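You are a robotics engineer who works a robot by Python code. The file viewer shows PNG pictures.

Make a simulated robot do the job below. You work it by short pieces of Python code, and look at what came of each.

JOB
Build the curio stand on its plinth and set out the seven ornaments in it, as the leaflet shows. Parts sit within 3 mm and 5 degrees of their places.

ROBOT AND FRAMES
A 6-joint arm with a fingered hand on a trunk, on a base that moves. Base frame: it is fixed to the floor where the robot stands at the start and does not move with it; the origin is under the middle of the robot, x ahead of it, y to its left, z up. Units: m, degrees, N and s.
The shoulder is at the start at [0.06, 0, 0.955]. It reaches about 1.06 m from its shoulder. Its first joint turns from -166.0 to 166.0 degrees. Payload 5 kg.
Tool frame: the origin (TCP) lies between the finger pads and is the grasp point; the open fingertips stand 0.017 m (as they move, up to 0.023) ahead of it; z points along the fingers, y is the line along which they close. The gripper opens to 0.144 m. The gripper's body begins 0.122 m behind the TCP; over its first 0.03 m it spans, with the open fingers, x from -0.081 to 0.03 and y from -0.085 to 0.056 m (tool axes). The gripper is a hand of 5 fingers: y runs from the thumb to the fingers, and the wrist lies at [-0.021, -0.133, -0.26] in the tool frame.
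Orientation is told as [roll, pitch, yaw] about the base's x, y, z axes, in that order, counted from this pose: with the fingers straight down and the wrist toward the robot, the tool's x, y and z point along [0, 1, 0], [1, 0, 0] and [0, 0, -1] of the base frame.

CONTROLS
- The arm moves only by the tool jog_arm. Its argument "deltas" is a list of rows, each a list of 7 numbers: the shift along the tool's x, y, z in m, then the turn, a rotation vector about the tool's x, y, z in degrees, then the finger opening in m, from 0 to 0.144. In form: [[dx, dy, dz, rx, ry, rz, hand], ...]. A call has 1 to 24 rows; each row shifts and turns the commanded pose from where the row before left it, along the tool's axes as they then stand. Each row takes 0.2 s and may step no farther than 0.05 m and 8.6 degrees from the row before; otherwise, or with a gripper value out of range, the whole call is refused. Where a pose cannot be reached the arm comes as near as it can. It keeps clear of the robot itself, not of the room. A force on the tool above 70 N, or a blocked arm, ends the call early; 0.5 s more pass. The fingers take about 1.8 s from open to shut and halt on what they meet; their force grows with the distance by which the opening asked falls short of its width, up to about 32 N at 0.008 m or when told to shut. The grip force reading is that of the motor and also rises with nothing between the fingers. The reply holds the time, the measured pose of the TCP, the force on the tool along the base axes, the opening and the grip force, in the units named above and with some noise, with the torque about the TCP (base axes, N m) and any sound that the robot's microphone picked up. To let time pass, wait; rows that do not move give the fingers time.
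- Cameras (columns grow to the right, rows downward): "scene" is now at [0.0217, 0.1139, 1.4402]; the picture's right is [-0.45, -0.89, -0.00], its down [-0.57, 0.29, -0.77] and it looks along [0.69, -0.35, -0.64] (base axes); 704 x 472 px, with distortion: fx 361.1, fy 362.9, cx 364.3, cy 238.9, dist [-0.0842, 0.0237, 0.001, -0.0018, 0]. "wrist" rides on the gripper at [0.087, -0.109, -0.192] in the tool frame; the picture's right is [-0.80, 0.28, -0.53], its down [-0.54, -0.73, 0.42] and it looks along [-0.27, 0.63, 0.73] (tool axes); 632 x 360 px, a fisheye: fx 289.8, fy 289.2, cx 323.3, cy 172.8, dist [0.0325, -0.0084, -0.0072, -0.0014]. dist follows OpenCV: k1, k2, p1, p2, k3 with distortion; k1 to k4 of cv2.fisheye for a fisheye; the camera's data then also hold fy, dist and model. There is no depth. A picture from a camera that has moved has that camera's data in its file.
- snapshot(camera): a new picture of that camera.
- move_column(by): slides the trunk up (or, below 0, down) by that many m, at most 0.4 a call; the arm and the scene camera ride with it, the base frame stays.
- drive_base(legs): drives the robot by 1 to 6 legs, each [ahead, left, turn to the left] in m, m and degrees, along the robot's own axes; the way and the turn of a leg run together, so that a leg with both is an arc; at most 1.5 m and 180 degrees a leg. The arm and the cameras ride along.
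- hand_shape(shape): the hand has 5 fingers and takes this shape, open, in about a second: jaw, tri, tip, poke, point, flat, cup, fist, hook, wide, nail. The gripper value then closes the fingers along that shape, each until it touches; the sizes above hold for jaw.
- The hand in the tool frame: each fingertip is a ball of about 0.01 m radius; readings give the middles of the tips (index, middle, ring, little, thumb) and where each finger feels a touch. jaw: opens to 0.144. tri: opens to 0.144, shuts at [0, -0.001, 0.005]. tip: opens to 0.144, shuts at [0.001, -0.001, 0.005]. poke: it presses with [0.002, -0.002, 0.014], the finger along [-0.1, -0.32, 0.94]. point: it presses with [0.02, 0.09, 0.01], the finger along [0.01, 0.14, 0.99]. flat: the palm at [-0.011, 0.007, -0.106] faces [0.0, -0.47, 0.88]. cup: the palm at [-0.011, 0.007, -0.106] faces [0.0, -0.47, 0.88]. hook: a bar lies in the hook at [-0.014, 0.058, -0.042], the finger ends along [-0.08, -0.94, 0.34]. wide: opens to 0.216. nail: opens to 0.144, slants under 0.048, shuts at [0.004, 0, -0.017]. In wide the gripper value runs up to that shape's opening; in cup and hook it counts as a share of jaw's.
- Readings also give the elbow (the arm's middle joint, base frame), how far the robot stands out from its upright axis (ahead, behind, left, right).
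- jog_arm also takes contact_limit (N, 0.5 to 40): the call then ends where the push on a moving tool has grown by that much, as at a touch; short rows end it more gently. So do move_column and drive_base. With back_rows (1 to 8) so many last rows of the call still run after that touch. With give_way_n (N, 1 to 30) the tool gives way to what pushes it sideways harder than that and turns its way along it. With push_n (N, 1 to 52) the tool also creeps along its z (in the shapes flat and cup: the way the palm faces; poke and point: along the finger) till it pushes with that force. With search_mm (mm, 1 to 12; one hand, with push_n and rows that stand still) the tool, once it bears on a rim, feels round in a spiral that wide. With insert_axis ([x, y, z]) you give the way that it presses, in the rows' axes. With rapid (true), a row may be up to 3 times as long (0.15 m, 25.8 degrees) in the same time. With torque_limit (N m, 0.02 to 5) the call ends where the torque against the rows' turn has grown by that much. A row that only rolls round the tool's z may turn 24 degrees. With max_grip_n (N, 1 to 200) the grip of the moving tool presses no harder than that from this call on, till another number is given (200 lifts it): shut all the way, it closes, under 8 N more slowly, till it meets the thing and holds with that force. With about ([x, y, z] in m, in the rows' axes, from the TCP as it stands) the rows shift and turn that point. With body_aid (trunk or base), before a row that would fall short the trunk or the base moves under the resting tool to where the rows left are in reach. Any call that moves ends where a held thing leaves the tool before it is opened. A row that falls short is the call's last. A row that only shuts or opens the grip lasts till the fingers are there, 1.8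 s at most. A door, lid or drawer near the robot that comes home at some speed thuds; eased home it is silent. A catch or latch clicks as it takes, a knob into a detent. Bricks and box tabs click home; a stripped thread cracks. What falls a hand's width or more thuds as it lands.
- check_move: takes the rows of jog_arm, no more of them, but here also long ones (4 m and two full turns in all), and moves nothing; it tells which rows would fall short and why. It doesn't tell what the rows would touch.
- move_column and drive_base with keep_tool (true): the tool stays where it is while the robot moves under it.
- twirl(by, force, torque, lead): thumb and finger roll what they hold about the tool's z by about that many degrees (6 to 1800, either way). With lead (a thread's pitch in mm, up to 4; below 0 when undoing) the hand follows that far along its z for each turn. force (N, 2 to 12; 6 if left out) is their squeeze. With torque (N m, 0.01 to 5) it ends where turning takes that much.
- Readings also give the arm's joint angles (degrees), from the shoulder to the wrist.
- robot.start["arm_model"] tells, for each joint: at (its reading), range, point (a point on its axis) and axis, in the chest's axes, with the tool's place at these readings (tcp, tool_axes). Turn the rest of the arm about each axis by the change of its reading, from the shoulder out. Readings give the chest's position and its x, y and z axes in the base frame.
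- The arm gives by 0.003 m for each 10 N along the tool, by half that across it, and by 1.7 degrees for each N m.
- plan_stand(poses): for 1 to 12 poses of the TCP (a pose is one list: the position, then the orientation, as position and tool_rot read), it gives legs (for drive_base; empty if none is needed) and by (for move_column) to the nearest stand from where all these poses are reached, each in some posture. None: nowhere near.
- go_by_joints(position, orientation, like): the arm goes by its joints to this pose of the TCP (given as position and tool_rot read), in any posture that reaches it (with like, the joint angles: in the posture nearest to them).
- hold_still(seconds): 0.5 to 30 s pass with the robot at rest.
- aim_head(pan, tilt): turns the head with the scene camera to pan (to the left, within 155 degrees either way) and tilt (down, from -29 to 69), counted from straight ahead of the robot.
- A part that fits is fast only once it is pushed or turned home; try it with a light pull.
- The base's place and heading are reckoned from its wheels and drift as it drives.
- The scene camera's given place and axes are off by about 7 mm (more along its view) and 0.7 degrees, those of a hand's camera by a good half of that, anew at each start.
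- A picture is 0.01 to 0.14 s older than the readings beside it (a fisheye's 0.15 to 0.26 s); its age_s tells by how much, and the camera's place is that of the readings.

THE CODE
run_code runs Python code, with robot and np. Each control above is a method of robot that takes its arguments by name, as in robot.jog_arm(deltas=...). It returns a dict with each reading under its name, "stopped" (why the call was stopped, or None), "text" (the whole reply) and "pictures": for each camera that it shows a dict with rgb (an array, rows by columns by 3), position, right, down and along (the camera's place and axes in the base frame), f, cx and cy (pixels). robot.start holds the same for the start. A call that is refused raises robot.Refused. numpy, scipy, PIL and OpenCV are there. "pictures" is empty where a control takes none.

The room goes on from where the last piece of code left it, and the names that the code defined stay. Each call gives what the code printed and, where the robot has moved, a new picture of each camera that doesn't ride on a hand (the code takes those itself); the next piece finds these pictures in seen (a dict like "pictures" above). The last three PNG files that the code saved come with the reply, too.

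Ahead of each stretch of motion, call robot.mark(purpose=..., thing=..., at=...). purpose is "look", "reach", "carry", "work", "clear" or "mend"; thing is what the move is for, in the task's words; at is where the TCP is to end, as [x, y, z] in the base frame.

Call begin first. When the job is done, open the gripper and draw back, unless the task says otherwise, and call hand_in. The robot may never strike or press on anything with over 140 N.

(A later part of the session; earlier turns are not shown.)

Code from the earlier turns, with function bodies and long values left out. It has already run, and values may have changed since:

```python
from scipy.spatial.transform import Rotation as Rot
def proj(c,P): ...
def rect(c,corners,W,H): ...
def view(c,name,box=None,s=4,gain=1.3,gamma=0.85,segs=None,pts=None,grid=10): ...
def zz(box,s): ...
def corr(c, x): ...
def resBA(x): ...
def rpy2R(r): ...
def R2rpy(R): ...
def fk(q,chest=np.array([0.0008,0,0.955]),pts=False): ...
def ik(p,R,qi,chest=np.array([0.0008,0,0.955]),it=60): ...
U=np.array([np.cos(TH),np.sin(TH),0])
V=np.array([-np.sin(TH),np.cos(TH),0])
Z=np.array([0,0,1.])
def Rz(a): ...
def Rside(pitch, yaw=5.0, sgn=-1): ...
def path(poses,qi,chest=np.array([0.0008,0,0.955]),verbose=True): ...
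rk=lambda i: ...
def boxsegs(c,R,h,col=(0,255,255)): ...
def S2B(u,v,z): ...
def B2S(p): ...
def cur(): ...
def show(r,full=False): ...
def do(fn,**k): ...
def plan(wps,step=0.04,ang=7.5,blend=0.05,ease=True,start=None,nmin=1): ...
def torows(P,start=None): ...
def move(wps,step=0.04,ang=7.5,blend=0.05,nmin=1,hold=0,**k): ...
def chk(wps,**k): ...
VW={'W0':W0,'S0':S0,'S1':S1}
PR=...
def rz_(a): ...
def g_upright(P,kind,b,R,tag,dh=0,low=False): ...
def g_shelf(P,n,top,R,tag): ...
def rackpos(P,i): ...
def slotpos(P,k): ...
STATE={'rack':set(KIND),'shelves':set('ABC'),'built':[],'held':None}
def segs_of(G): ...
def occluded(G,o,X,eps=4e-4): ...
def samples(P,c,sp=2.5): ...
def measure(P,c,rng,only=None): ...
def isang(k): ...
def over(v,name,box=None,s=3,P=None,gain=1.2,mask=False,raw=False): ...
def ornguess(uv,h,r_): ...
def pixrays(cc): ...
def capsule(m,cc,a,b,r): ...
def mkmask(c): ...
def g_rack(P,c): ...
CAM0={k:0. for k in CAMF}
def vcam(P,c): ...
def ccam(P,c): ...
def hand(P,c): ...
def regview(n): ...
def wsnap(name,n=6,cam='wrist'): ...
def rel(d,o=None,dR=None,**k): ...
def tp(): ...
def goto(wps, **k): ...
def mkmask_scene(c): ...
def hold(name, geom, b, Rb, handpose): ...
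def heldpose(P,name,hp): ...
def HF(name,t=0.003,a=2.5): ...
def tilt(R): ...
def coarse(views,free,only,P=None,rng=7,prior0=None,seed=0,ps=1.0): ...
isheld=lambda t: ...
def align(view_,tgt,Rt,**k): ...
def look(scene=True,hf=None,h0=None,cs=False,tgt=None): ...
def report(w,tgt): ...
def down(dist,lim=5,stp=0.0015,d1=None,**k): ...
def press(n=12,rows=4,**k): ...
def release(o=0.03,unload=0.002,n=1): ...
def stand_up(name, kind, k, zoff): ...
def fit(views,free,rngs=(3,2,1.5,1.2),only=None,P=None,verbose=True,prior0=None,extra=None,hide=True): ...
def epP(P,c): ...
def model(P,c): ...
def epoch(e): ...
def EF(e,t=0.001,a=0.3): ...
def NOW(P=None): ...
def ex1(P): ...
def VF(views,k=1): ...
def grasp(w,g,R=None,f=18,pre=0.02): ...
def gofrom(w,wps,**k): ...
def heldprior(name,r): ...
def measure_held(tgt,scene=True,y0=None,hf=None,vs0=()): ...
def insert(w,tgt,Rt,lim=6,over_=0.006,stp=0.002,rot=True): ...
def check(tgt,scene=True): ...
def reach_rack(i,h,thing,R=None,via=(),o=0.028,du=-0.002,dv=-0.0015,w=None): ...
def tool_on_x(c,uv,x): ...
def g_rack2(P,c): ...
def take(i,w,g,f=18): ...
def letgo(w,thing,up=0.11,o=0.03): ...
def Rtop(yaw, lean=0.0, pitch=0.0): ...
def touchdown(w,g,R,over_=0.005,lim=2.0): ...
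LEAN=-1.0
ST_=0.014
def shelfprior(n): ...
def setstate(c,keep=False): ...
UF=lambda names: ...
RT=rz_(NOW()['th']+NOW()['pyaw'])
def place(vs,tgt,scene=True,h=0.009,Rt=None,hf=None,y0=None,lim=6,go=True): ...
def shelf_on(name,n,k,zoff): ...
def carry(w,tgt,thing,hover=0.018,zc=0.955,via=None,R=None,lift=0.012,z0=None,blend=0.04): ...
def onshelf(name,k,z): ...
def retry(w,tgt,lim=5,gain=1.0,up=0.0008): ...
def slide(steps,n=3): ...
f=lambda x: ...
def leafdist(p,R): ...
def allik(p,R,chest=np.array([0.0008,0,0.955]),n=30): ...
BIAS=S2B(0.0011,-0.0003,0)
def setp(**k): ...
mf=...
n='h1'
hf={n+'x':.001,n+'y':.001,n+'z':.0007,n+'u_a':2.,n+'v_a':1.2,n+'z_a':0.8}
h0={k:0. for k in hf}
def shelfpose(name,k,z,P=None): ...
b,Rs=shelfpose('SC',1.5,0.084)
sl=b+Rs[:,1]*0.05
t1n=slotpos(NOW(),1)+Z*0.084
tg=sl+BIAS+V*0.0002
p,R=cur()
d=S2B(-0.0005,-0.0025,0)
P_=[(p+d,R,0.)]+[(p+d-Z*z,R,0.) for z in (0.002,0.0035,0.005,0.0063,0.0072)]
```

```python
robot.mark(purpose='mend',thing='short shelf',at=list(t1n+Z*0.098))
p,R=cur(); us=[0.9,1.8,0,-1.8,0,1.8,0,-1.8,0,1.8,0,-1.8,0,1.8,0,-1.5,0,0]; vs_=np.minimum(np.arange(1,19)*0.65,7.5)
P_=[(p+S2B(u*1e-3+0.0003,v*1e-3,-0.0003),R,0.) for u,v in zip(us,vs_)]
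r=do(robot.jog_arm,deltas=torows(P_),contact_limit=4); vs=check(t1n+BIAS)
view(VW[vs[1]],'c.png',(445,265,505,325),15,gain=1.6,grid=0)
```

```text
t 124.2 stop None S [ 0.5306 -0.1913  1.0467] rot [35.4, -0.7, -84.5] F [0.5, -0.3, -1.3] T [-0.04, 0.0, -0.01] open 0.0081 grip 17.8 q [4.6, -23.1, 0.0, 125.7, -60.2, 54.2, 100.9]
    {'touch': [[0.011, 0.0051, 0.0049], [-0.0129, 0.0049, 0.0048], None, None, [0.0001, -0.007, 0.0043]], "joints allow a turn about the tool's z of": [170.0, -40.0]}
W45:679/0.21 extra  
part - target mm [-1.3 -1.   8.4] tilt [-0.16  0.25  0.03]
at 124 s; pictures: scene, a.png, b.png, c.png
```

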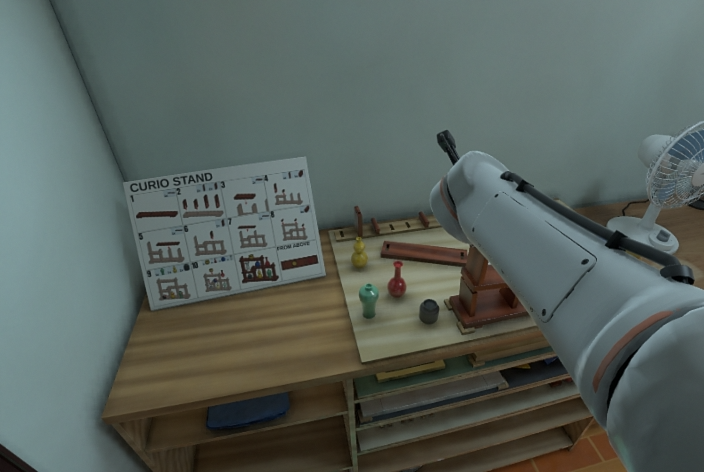

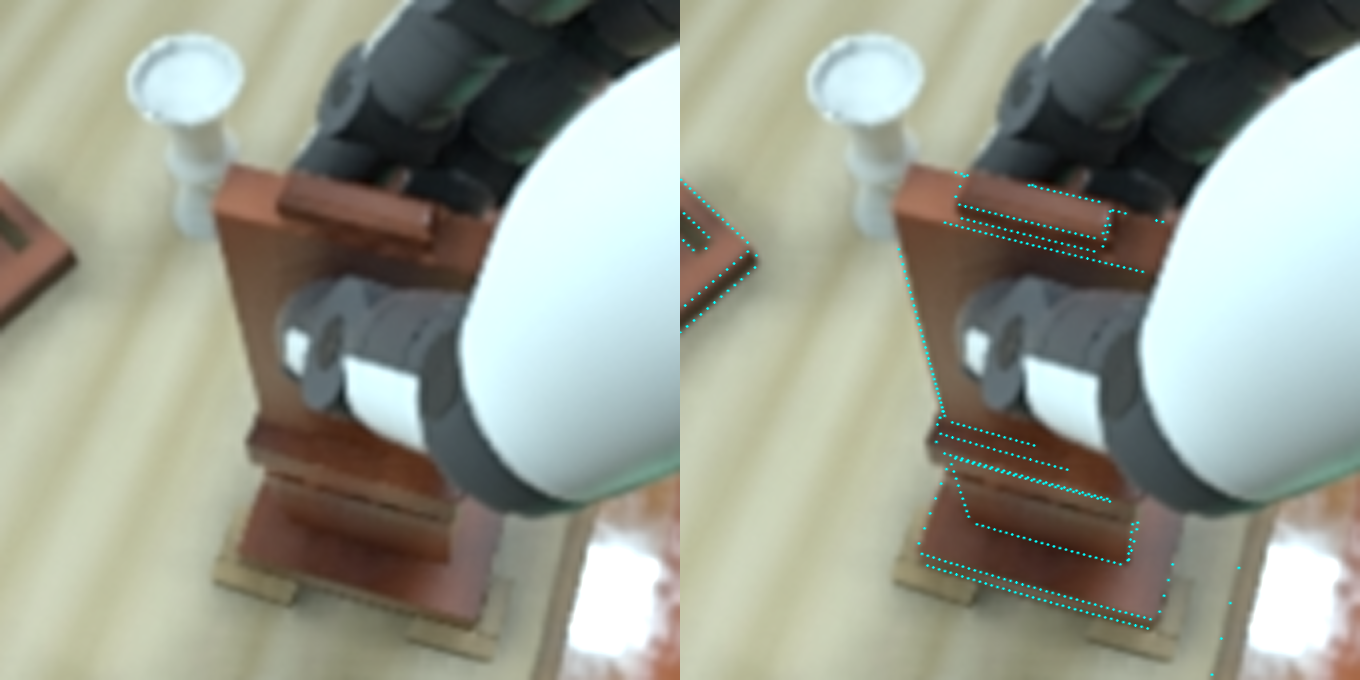

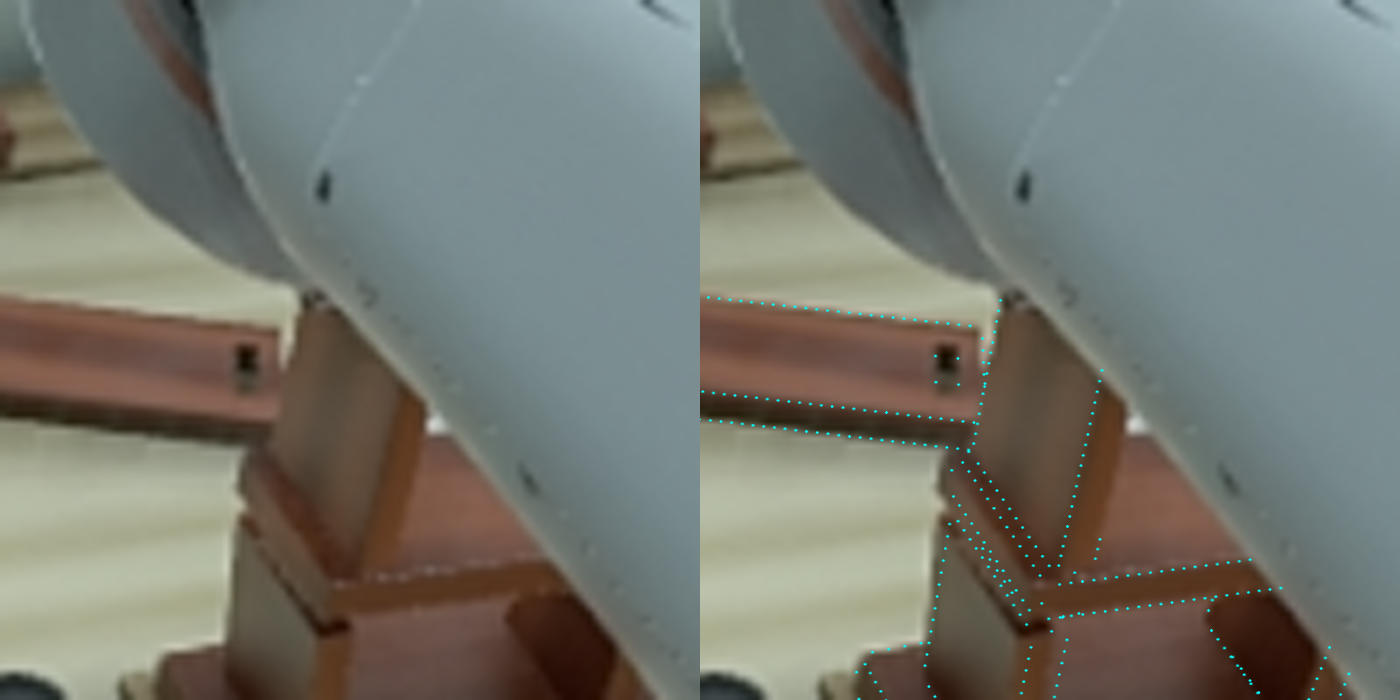

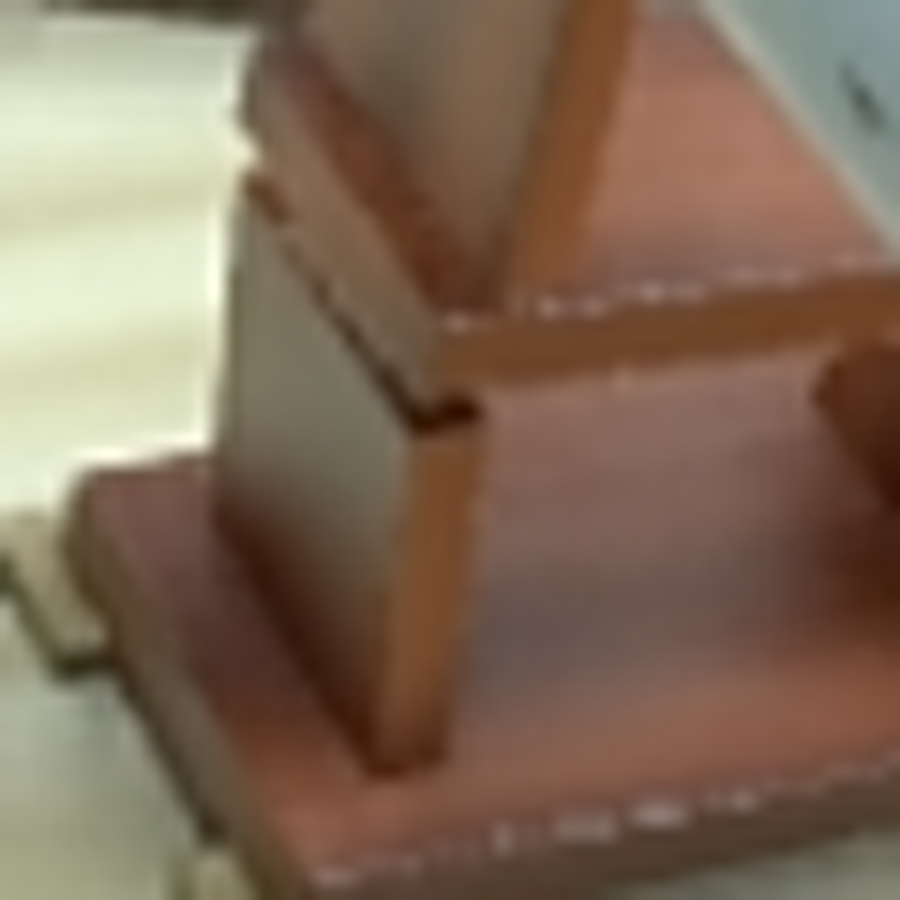

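```python
def mendfit(vs):
    mf={'SCx':.002,'SCy':.003,'SCdz':.001,'SCu_a':.7,'SCz_a':1.5,'U2u_a':2.5,'U1u_a':2.5,'U1y':.0003,'U1x':.0004,'U1z_a':1.,'U1v_a':.3}
    coarse(vs,mf,lambda t:t[:2] in('SC','U1','U2'),ps=2)
    fit(vs,{**mf,**VF(vs[:1])},rngs=(1.2,1,1),prior0={**CAM0,'U1y':0.,'U1x':0.,'U1v_a':0.,'U1z_a':0.})
    b,Rs=shelfpose('SC',1.5,0.084); sb=b+Rs[:,1]*0.05-Rs[:,2]*0.014
    bu,Ru=shelfpose('U1',1,0.); tt=bu+Ru[:,2]*0.076
    print('slot bottom - tenon top',np.round(B2S(sb-tt)*1e3,1),'tenon top - nominal',np.round(B2S(tt-slotpos(NOW(),1)-Z*.076)*1e3,1)); report(vs[0],t1n+BIAS)
    over(vs[0],'a.png',(270,240,380,340),6,raw=True); over(vs[1],'b.png',(445,260,515,330),10,raw=True,gain=1.5)
setp(SCy=-0.001,U2u_a=0.5,U1u_a=-1.5,USy=-0.001)
mendfit(vs)
```

```text
coarse n 213 score 200.6 (was 171.8) SCx 0.4, SCy -1.4, SCdz 2.9, SCu_a 3.83, SCz_a -0.12, U2u_a -0.27, U1u_a -5.11, U1y 0.4, U1x 0.3, U1z_a 0.17, U1v_a 0.12
W45:783/0.20 S45:424/0.21 extra  SCx 0.7±0.6, SCy -1.6±0.4, SCdz 2.8±0.6, SCu_a 3.80±0.55, SCz_a -0.32±0.52, U2u_a -0.51±1.31, U1u_a -5.45±0.29, U1y 0.0±0.3, U1x 0.0±0.3, U1z_a 0.35±0.53, U1v_a 0.03±0.24
slot bottom - tenon top [ 1.  -8.   0.4] tenon top - nominal [ 0.   7.2 -0.3]
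part - target mm [-1.3 -1.1  8.4] tilt [-0.15  0.26  0.03]
at 124 s; pictures: a.png, b.png
```

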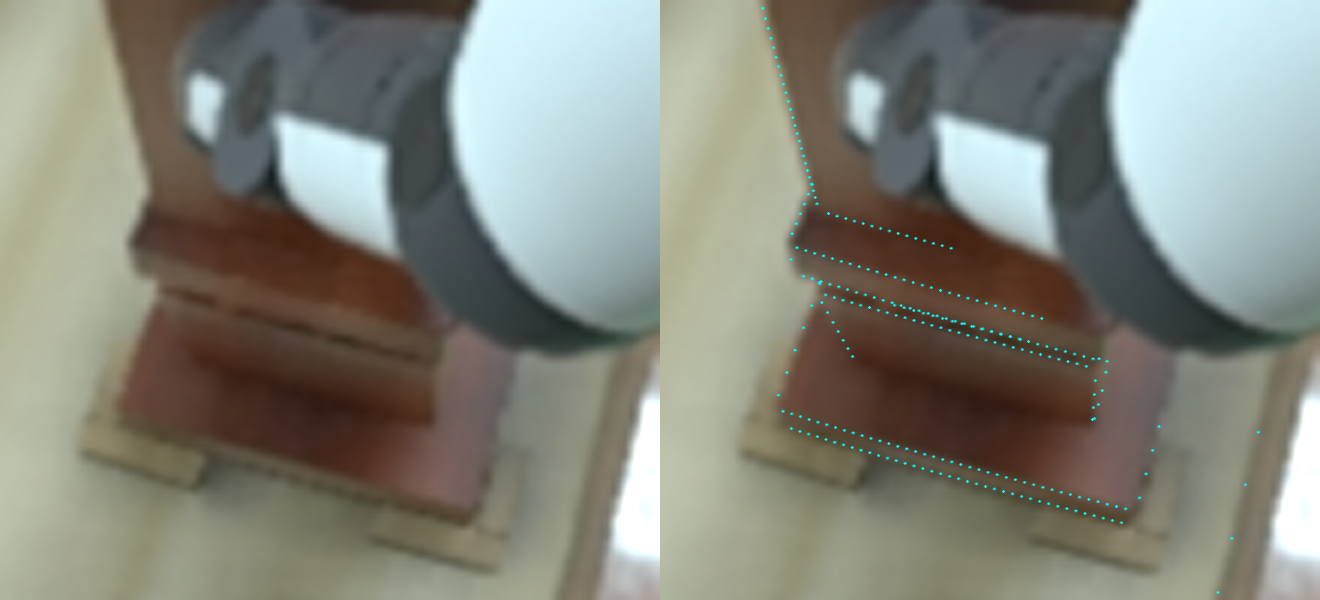

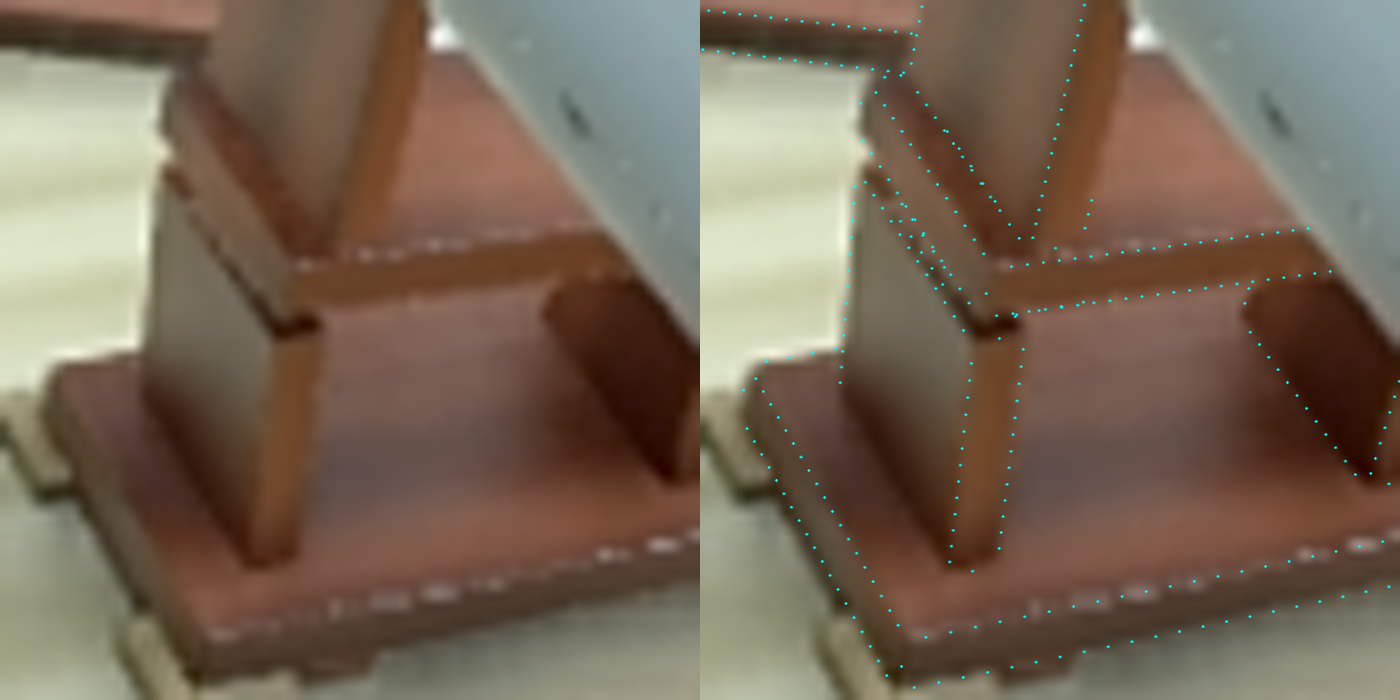

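```python
for v,nm in (('S32','a.png'),('S11','b.png')):
    c=VW[v]; cc=ccam(PR,c); p,R=hand(PR,VW[c['hv']]); segs=[]; x=-0.036
    for y in np.arange(-0.04,0.061,0.02): segs.append((p+R@[x,y,-0.02],p+R@[x,y,-0.1],(255,255,0) if abs(y)<1e-4 else (0,255,255)))
    for z in np.arange(-0.1,-0.019,0.02): segs.append((p+R@[x,-.04,z],p+R@[x,0.06,z],(255,0,255) if abs(z+0.04)<1e-4 else (0,255,255)))
    q=proj(cc,p+R@[x,0,-.05])[0]; view(cc,nm,(q[0]-50,q[1]-40,q[0]+50,q[1]+50),9,gain=1.5,segs=segs,grid=0,pts=proj(cc,p+np.array(c['r']['fingertips'])@R.T))
```

```text
at 124 s; pictures: a.png, b.png
```

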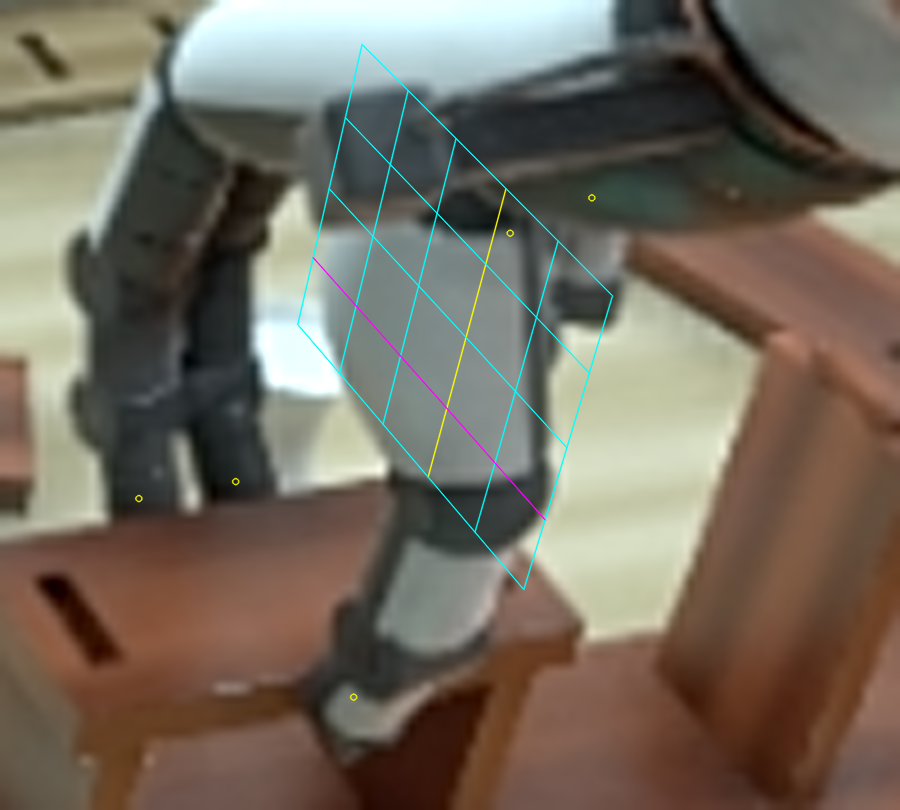

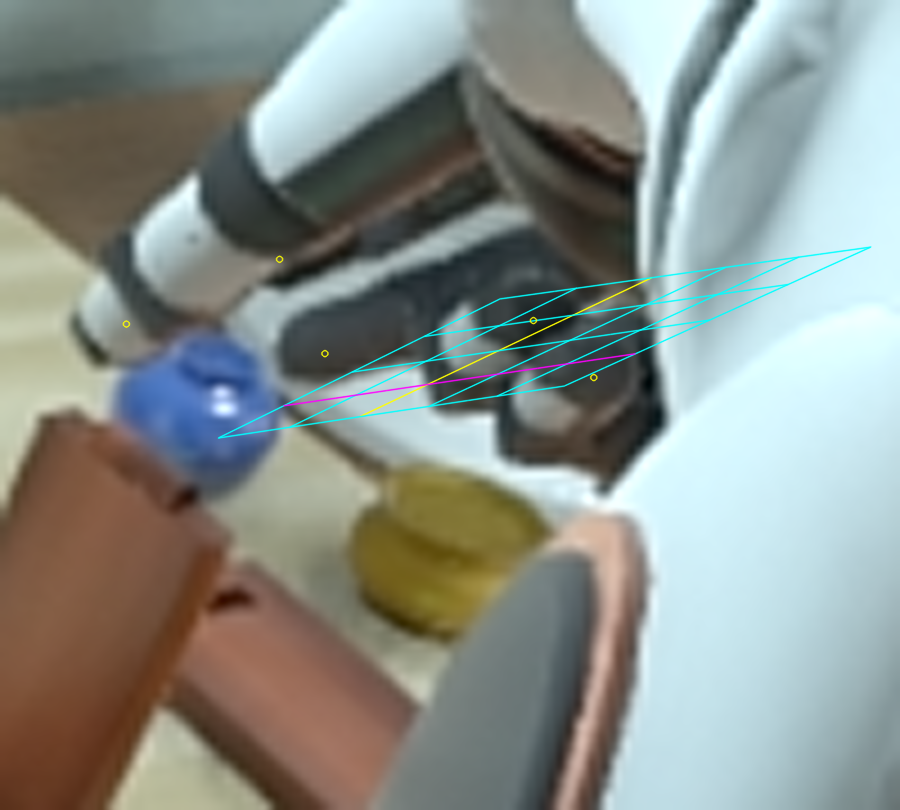

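```python
hp=hand(PR,VW[vs[0]]); b,Rb=heldpose(PR,'h1',hp); p,R=cur(); P_=[]
for t in np.linspace(0,1,6)[1:]:
    dR=Rot.from_rotvec(U*np.radians(3.8)*t).as_matrix(); q=b+S2B(0.0008*t,-0.0045*t,-0.0015*t)+dR@(hp[0]-b); P_.append((p+q-hp[0],dR@R,0.))
r=do(robot.jog_arm,deltas=torows(P_),contact_limit=3); vs=check(t1n+BIAS)
setp(SCy=-0.006,U2u_a=3.5,U1u_a=-2.,SCx=0.,SCz_a=0.); mendfit(vs)
```

```text
t 125.6 stop None S [ 0.531  -0.2003  1.0445] rot [35.6, 3.2, -84.5] F [-0.2, -0.6, -0.6] T [0.02, -0.02, 0.01] open 0.0081 grip 18.2 q [9.0, -22.4, 0.0, 124.2, -51.7, 51.3, 94.9]
    {'touch': [[0.0111, 0.0053, 0.005], [-0.0126, 0.0054, 0.0055], None, None, [-0.0001, -0.0076, 0.0038]], "joints allow a turn about the tool's z of": [180.0, -30.0]}
W46:730/0.22 extra  
part - target mm [ 0.8 -4.6  7. ] tilt [3.6  0.06 0.15]
coarse n 270 score 252.4 (was 215.1) SCx 1.0, SCy -5.5, SCdz 2.1, SCu_a 3.60, SCz_a -0.20, U2u_a 3.54, U1u_a -2.81, U1y 0.2, U1x -0.1, U1z_a 0.47, U1v_a 0.07
W46:810/0.21 S46:474/0.21 extra  SCx 1.1±0.6, SCy -5.5±0.3, SCdz 2.1±0.7, SCu_a 3.61±0.51, SCz_a -0.36±0.50, U2u_a 3.30±0.64, U1u_a -2.80±0.28, U1y -0.0±0.3, U1x 0.0±0.3, U1z_a 0.11±0.51, U1v_a 0.11±0.26
slot bottom - tenon top [ 1.2 -8.4 -0.6] tenon top - nominal [ 0.2  3.7 -0.1]
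part - target mm [ 0.8 -4.8  7. ] tilt [3.61 0.05 0.16]
at 126 s; pictures: scene, a.png, b.png
```

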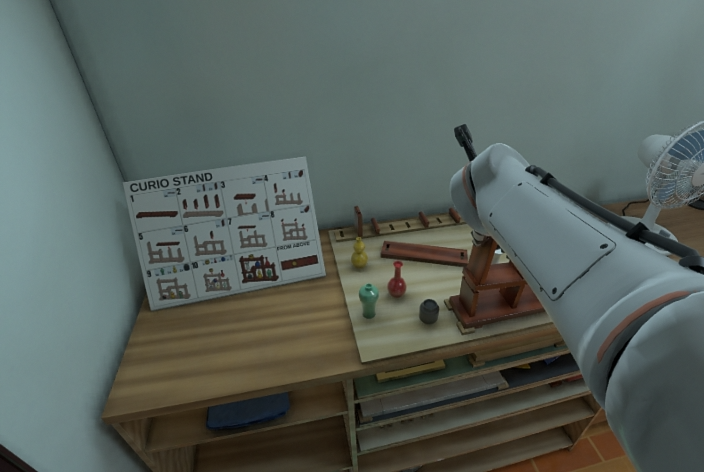

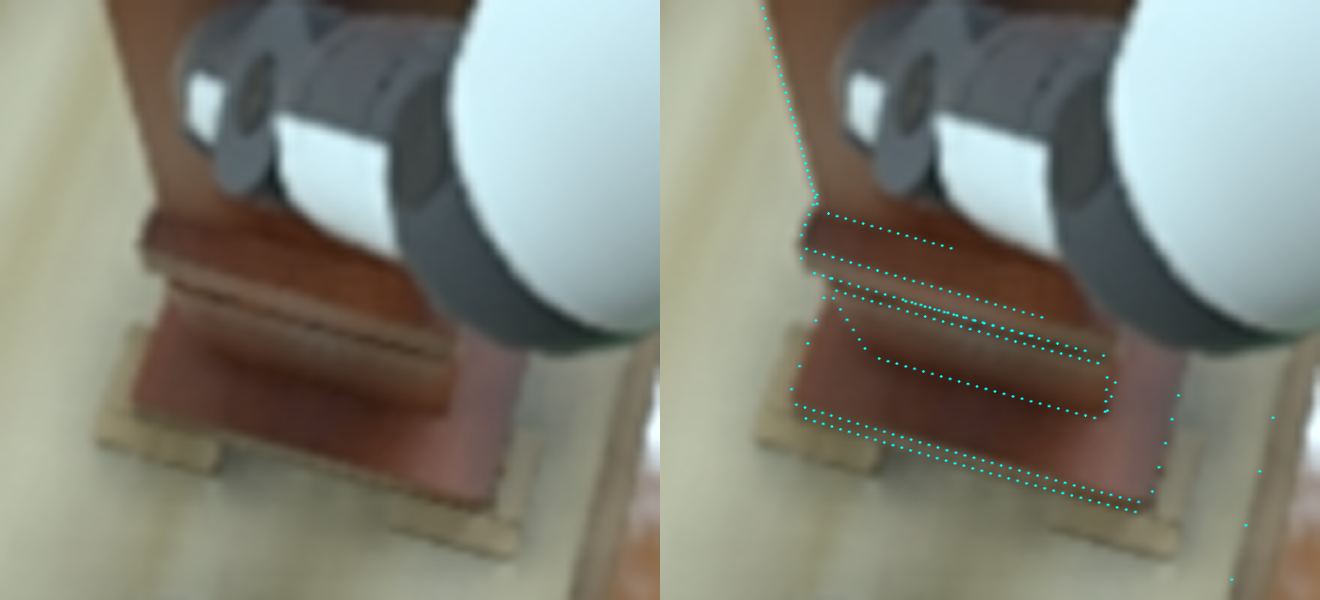

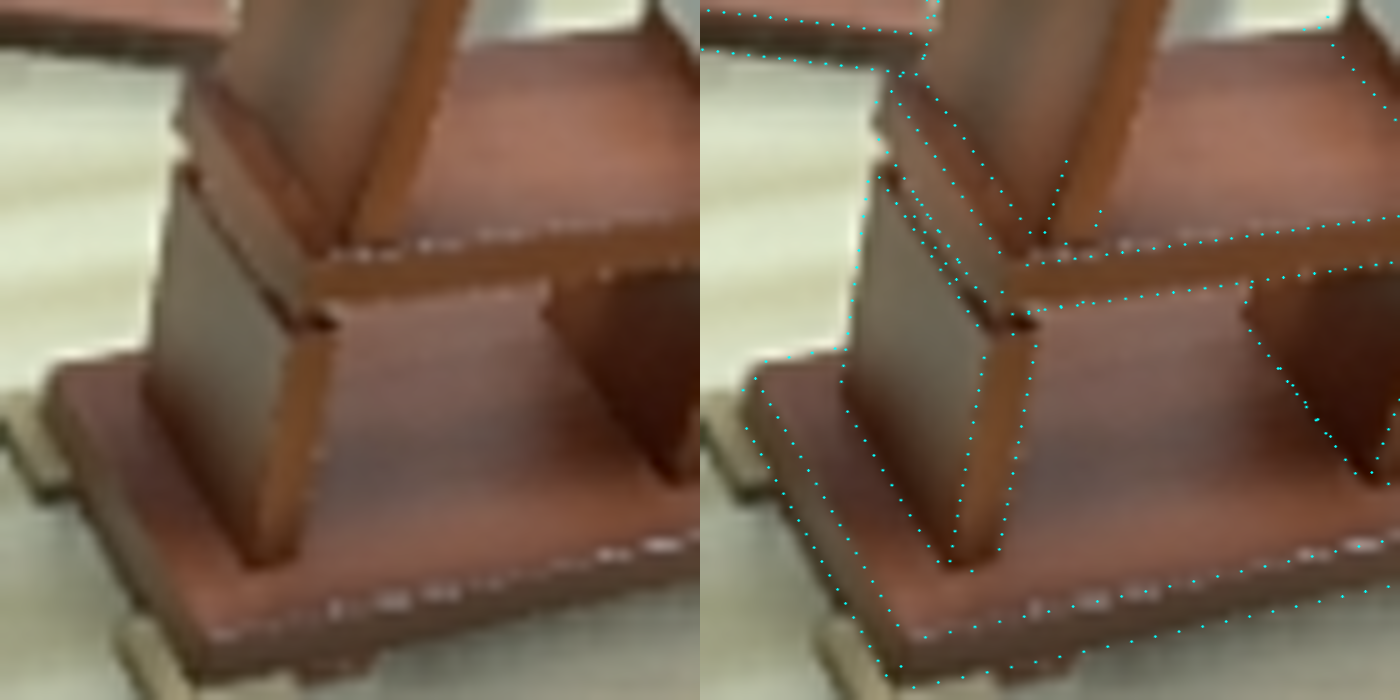

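```python
pt,Rt=hand(PR,VW[vs[0]]); bs,Rs=shelfpose('SC',1.5,0.084)
Rg=Rs@Rtop(0,LEAN); gs=bs-Rs[:,1]*0.005+Rs[:,2]*0.002
robot.mark(purpose='mend',thing='short shelf',at=list(gs))
release(0.03,unload=0)
stand_up('UT','T',1,lambda P:P['hM']+ST_); setp(UTy=-0.0055,UTdz=0.006,UTu_a=3.6,UTx=0.0008,USy=-0.0055,USu_a=3.6,USdz=0.)
a=pt+Rs[:,2]*0.08; b=gs+Rs[:,2]*(a[2]-gs[2])
r=goto([(a,None,0.03),(b,Rg,0.076),(gs+Rs[:,2]*0.05,Rg,0.076)],blend=0.015)
vs=look(); w=vs[0]; p,Rh=hand(PR,VW[w]); print('hand - aim',np.round((p-gs)@Rs*1e3,1),np.round(B2S(np.degrees(Rot.from_matrix(Rh@Rg.T).as_rotvec())),2))
over(w,'a.png',(120,80,450,360),3,gain=1.3); over(vs[1],'b.png',(440,200,560,335),6,raw=True)
```

```text
t 127.3 stop None S [ 0.531  -0.2001  1.0443] rot [35.5, 3.1, -84.4] F [0.7, 0.0, 0.7] T [-0.03, 0.01, -0.02] open 0.0303 grip 0.0 q [9.0, -22.4, 0.0, 124.2, -51.8, 51.3, 95.0]
    {'mean force': [0.17, -0.14, 0.04], "joints allow a turn about the tool's z of": [180.0, -30.0]}
t 131.7 stop None S [ 0.5353 -0.2509  1.    ] rot [3.7, 1.1, 4.7] F [0.8, -0.2, 0.3] T [0.02, 0.0, 0.04] open 0.0748 grip 0.1 q [34.3, -0.3, 0.0, 102.2, 12.8, 64.0, -67.6]
    {"joints allow a turn about the tool's z of": [150.0, -80.0]}
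    err mm [ 2.8 -0.4 -2. ] deg [ 0.04  0.02 -0.23]
W47:747/0.33 extra  
hand - aim [ 2.3  0.7 49.5] [ 0.09  0.18 -0.15]
at 132 s; pictures: scene, a.png, b.png
```

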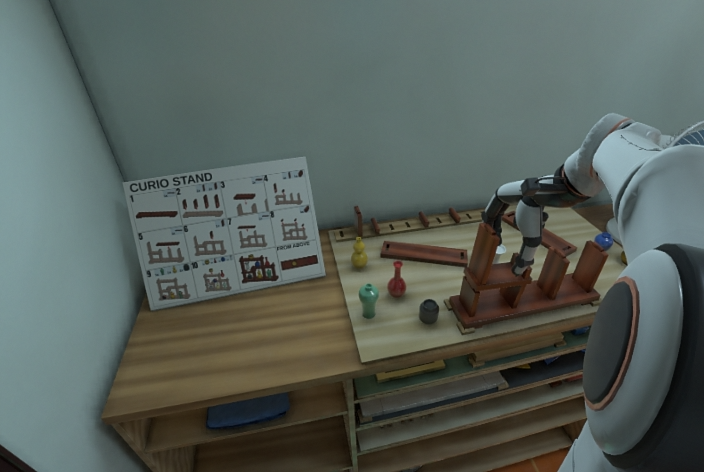

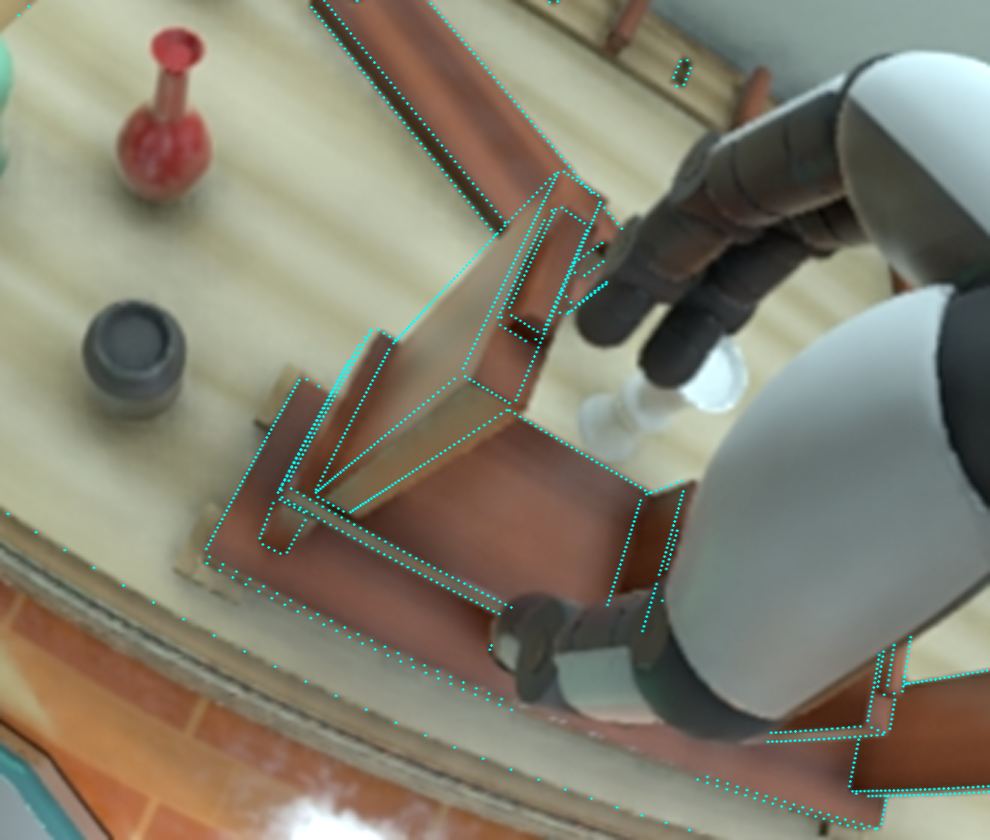

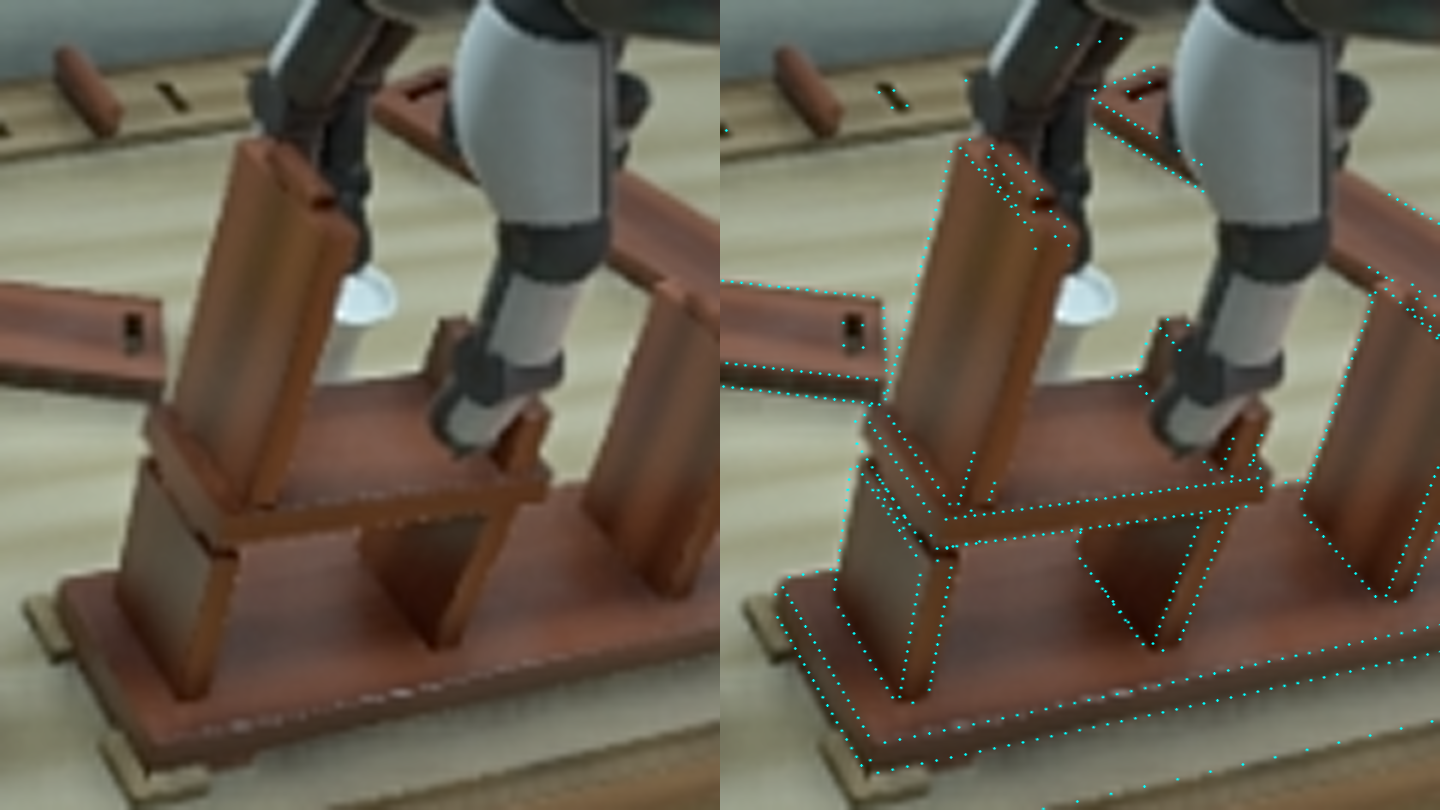

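```python
MF={'SCx':.001,'SCy':.002,'SCdz':.001,'SCu_a':.7,'SCv_a':.4,'SCz_a':1.,'U2u_a':2.,'U1u_a':2.,'UTy':.002,'UTx':.001,'UTdz':.001,'UTu_a':1.5,'UTz_a':1.,'USy':.002,'USx':.001,'USu_a':1.}
fit(vs,{**MF,**VF(vs[:1])},rngs=(2,1.5,1.2,1),prior0=CAM0)
bs,Rs=shelfpose('SC',1.5,0.084); Rg=Rs@Rtop(0,LEAN); gs=bs-Rs[:,1]*0.005+Rs[:,2]*0.002+U*0.001
r=gofrom(w,[(gs+Rs[:,2]*0.03,Rg,0.074),(gs,Rg,0.074)],step=0.008,blend=0.005,contact_limit=2)
vs=look(); w=vs[0]; p,Rh=hand(PR,VW[w]); print('hand - aim',np.round((p-gs)@Rs*1e3,1),np.round(B2S(np.degrees(Rot.from_matrix(Rh@Rg.T).as_rotvec())),2))
over(w,'a.png',(120,80,450,360),3,gain=1.3); over(vs[1],'b.png',(440,200,560,335),6,raw=True)
```

```text
W47:856/0.31 S47:780/0.21 extra  SCx 1.0±0.3, SCy -8.5±0.2, SCdz 2.5±0.5, SCu_a 3.33±0.41, SCv_a -0.09±0.34, SCz_a -0.39±0.27, U2u_a 5.41±0.74, U1u_a -0.95±0.27, UTy -7.6±0.4, UTx 0.8±0.3, UTdz 6.9±0.4, UTu_a 2.96±0.22, UTz_a -0.94±0.46, USy -7.9±0.5, USx 0.4±0.5, USu_a 3.77±0.90
t 134.5 stop None S [ 0.5327 -0.252   0.9522] rot [3.5, 0.6, 4.6] F [1.3, -0.3, -0.8] T [0.0, 0.01, -0.03] open 0.074 grip 0.1 q [34.5, 0.4, 0.0, 108.3, 18.4, 56.3, -70.5]
    {"joints allow a turn about the tool's z of": [170.0, -80.0]}
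    err mm [-1.1 -1.2  1.4] deg [ 0.27 -0.15 -0.18]
W48:823/0.34 extra  
hand - aim [-0.2  0.3  1.3] [-0.13 -0.34 -0.22]
at 135 s; pictures: scene, a.png, b.png
```

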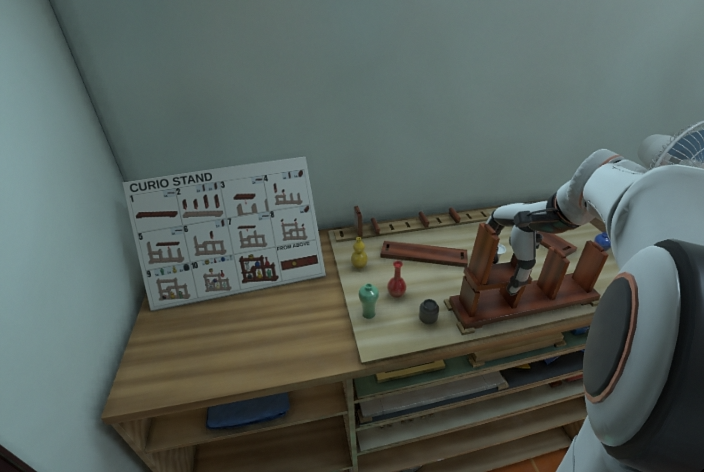

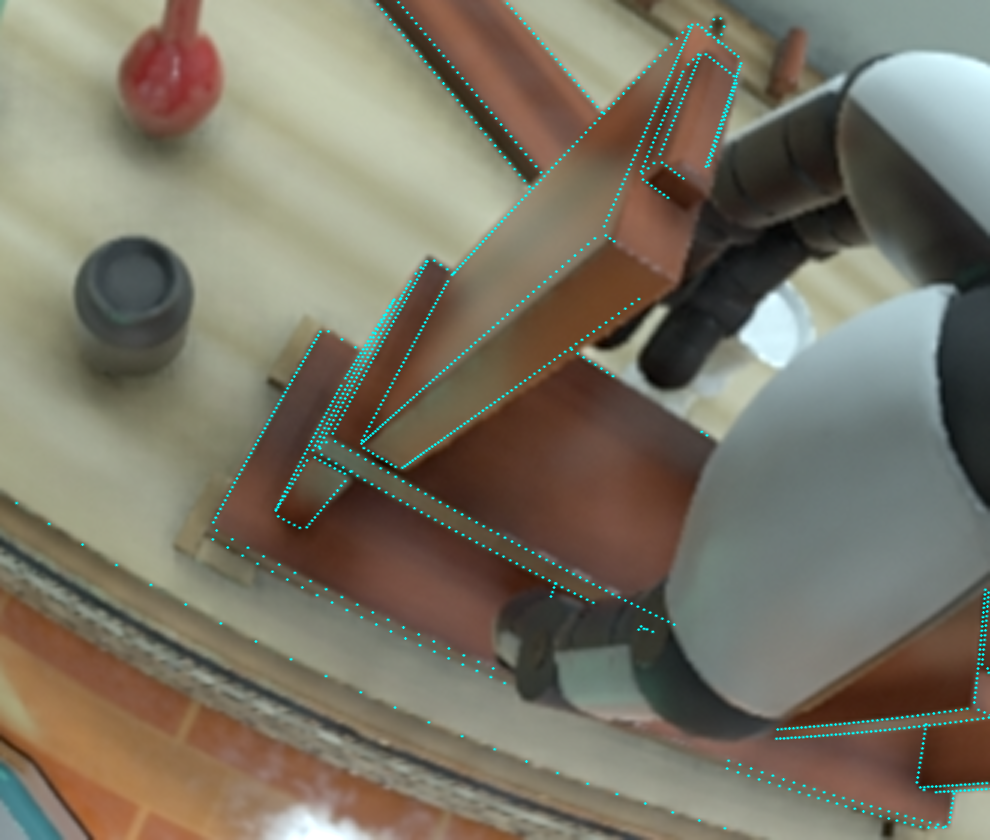

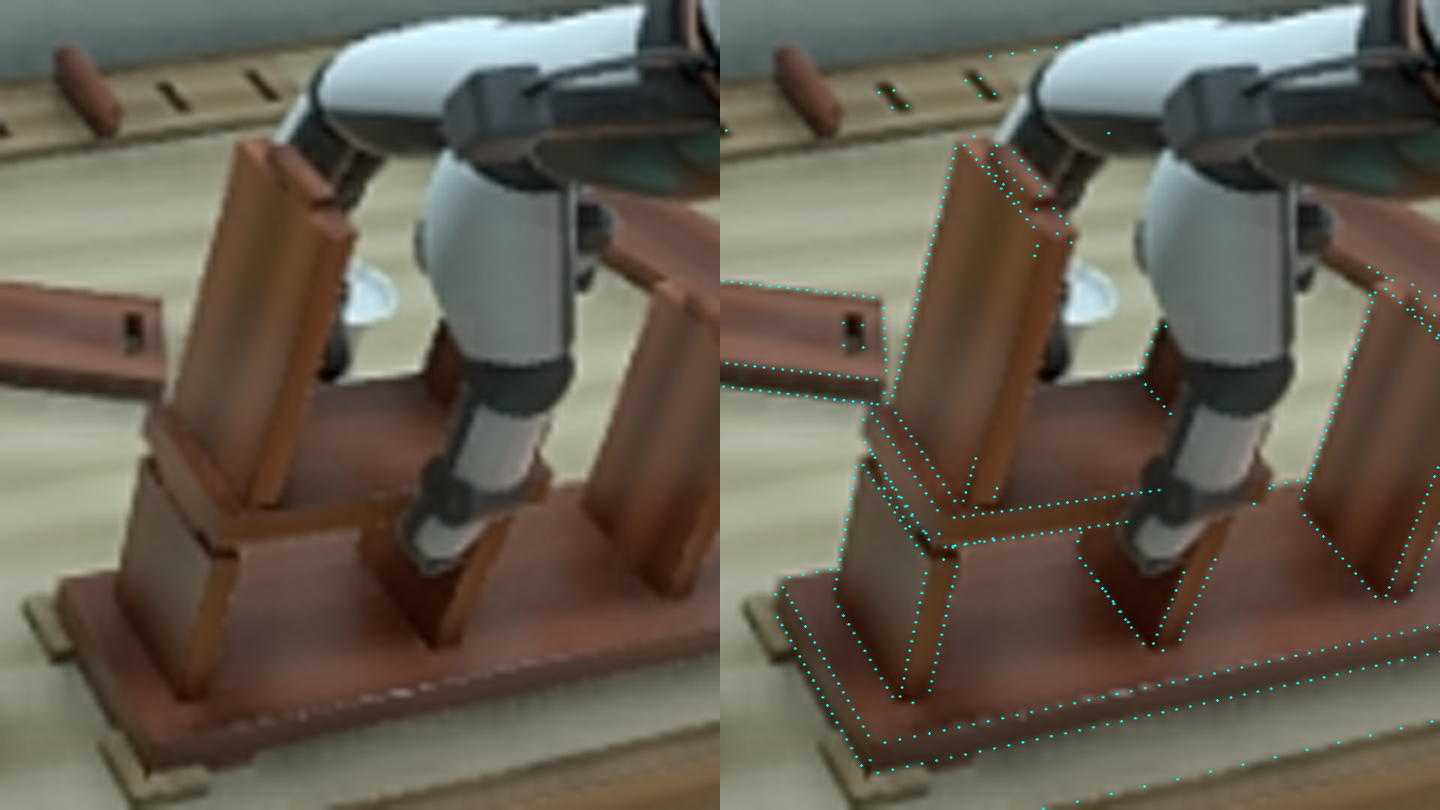

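```python
r=grasp(w,gs-Z*0.0005,None,18,pre=0.07)
vs=look(); w=vs[0]
fit(vs,{**MF,**VF(vs[:1])},rngs=(2,1.5,1.2,1),prior0=CAM0)
bs,Rs=shelfpose('SC',1.5,0.084)
BUILT=list(STATE['built']); print(len(BUILT))
def g_assy(P,b,R):
    return g_shelf(P,'C',b,R,'held')+g_upright(P,'T',b+R@[P['aTx'],0.05+P['aTy'],0],R@Rot.from_rotvec(np.radians([P['aTu_a'],0,P['aTz_a']])).as_matrix(),'heldT')+g_upright(P,'S',b-R[:,1]*0.05,R,'heldS')
setp(aTx=0.,aTy=0.,aTu_a=0.,aTz_a=0.)
STATE['built']=BUILT[:6]
hold('hA',g_assy,bs,Rs,hand(PR,VW[w])); print([f.__closure__ and [c.cell_contents for c in f.__closure__ if isinstance(c.cell_contents,str)] for f in BUILT])
assert r['gripper_force']>10
p,R=cur(); P_=[(p+S2B(0,v,z),R,0.) for v,z in ((0,.0015),(0,.003),(.001,.0035),(.003,.0035),(.0055,.0035),(.0075,.0035))]
r=do(robot.jog_arm,deltas=torows(P_),contact_limit=5)
setp(U2u_a=0.,U1u_a=0.)
tC=slotpos(NOW(),1.5)+Z*0.084
vs=look(); w=vs[0]
AF={**shelfprior('hA'),'aTx':.0004,'aTy':.0004,'aTu_a':1.,'aTz_a':1.,'U2u_a':2.,'U1u_a':2.,'U1y':.0004,'U1x':.0004,'U2y':.0004,'U2x':.0004}
def assyfit(vs):
    fit(vs,{**AF,**VF(vs[:1])},rngs=(2,1.5,1.2,1),prior0={**CAM0,**{k:0. for k in AF if k[0]!='h'}}); b,Rb=report(vs[0],tC)
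    for nm,k,s in (('U1',1,1),('U2',2,-1)):
        bu,Ru=shelfpose(nm,k,0.); print(nm,'slot bottom - tenon top',np.round(B2S(b+Rb[:,1]*0.05*s-Rb[:,2]*0.014-bu-Ru[:,2]*0.076)*1e3,1))
    over(vs[0],'a.png',(170,160,330,300),4,gain=1.3,raw=True); over(vs[1],'b.png',(440,235,540,335),7,raw=True,gain=1.4)
assyfit(vs)
```

```text
t 136.2 stop None S [ 0.5318 -0.2523  0.9506] rot [3.5, 0.7, 4.6] F [0.2, 1.0, -0.7] T [-0.03, 0.04, 0.02] open 0.0552 grip 18.1 q [34.6, 0.4, 0.0, 108.6, 18.6, 56.1, -70.7]
    {'mean force': [0.33, 0.15, 0.21], 'touch': [[0.0114, 0.0292, 0.0049], [-0.0129, 0.0286, 0.0048], None, None, [-0.0002, -0.0313, 0.0039]], "joints allow a turn about the tool's z of": [170.0, -80.0]}
   tips [[0.0118, 0.0363, 0.0044], [-0.0131, 0.0366, 0.0056], [-0.0347, -0.0106, -0.0841], [-0.0513, -0.011, -0.0928], [-0.0002, -0.0395, 0.0034]]
W49:770/0.34 extra  
W49:931/0.29 S49:712/0.21 extra  SCx 0.0±0.3, SCy -8.3±0.2, SCdz 2.5±0.5, SCu_a 3.52±0.43, SCv_a -0.11±0.32, SCz_a -0.35±0.29, U2u_a 5.91±0.72, U1u_a -0.46±0.19, UTy -8.3±0.2, UTx -0.3±0.3, UTdz 6.5±0.3, UTu_a 3.48±0.10, UTz_a 1.35±0.19, USy -8.0±0.9, USx 0.0±0.8, USu_a 3.66±0.96
9
[None, ['T', 'U4'], ['T', 'U3'], None, ['M', 'U2'], ['M', 'U1'], ['C', 'SC'], ['S', 'US'], ['T', 'UT']]
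t 137.8 stop None S [ 0.5338 -0.2443  0.9536] rot [3.3, 0.6, 4.5] F [-0.8, -0.3, -2.1] T [-0.01, -0.05, 0.03] open 0.0541 grip 17.8 q [33.7, -0.4, 0.0, 109.0, 18.1, 55.9, -69.5]
    {'touch': [[0.0127, 0.0291, 0.0059], [-0.0121, 0.0284, 0.0053], None, None, [-0.0008, -0.0311, 0.0041]], "joints allow a turn about the tool's z of": [170.0, -80.0]}
W50:616/0.26 extra  
W50:855/0.29 S50:710/0.22 extra  hAx -0.3±0.3, hAy 0.4±0.1, hAz 0.2±0.4, hAu_a -0.90±0.39, hAv_a 0.01±0.14, hAz_a 0.03±0.24, aTx -0.0±0.2, aTy 0.1±0.2, aTu_a 0.04±0.44, aTz_a 1.49±0.32, U2u_a 0.43±0.77, U1u_a -0.02±0.38, U1y 0.0±0.3, U1x -0.1±0.2, U2y -0.2±0.3, U2x -0.2±0.4
part - target mm [ 0.7 -1.   5. ] tilt [ 2.44 -0.11 -0.36]
U1 slot bottom - tenon top [ 1.1 -0.5  1.1]
U2 slot bottom - tenon top [ 0.5  0.4 -3.4]
at 138 s; pictures: scene, a.png, b.png
```

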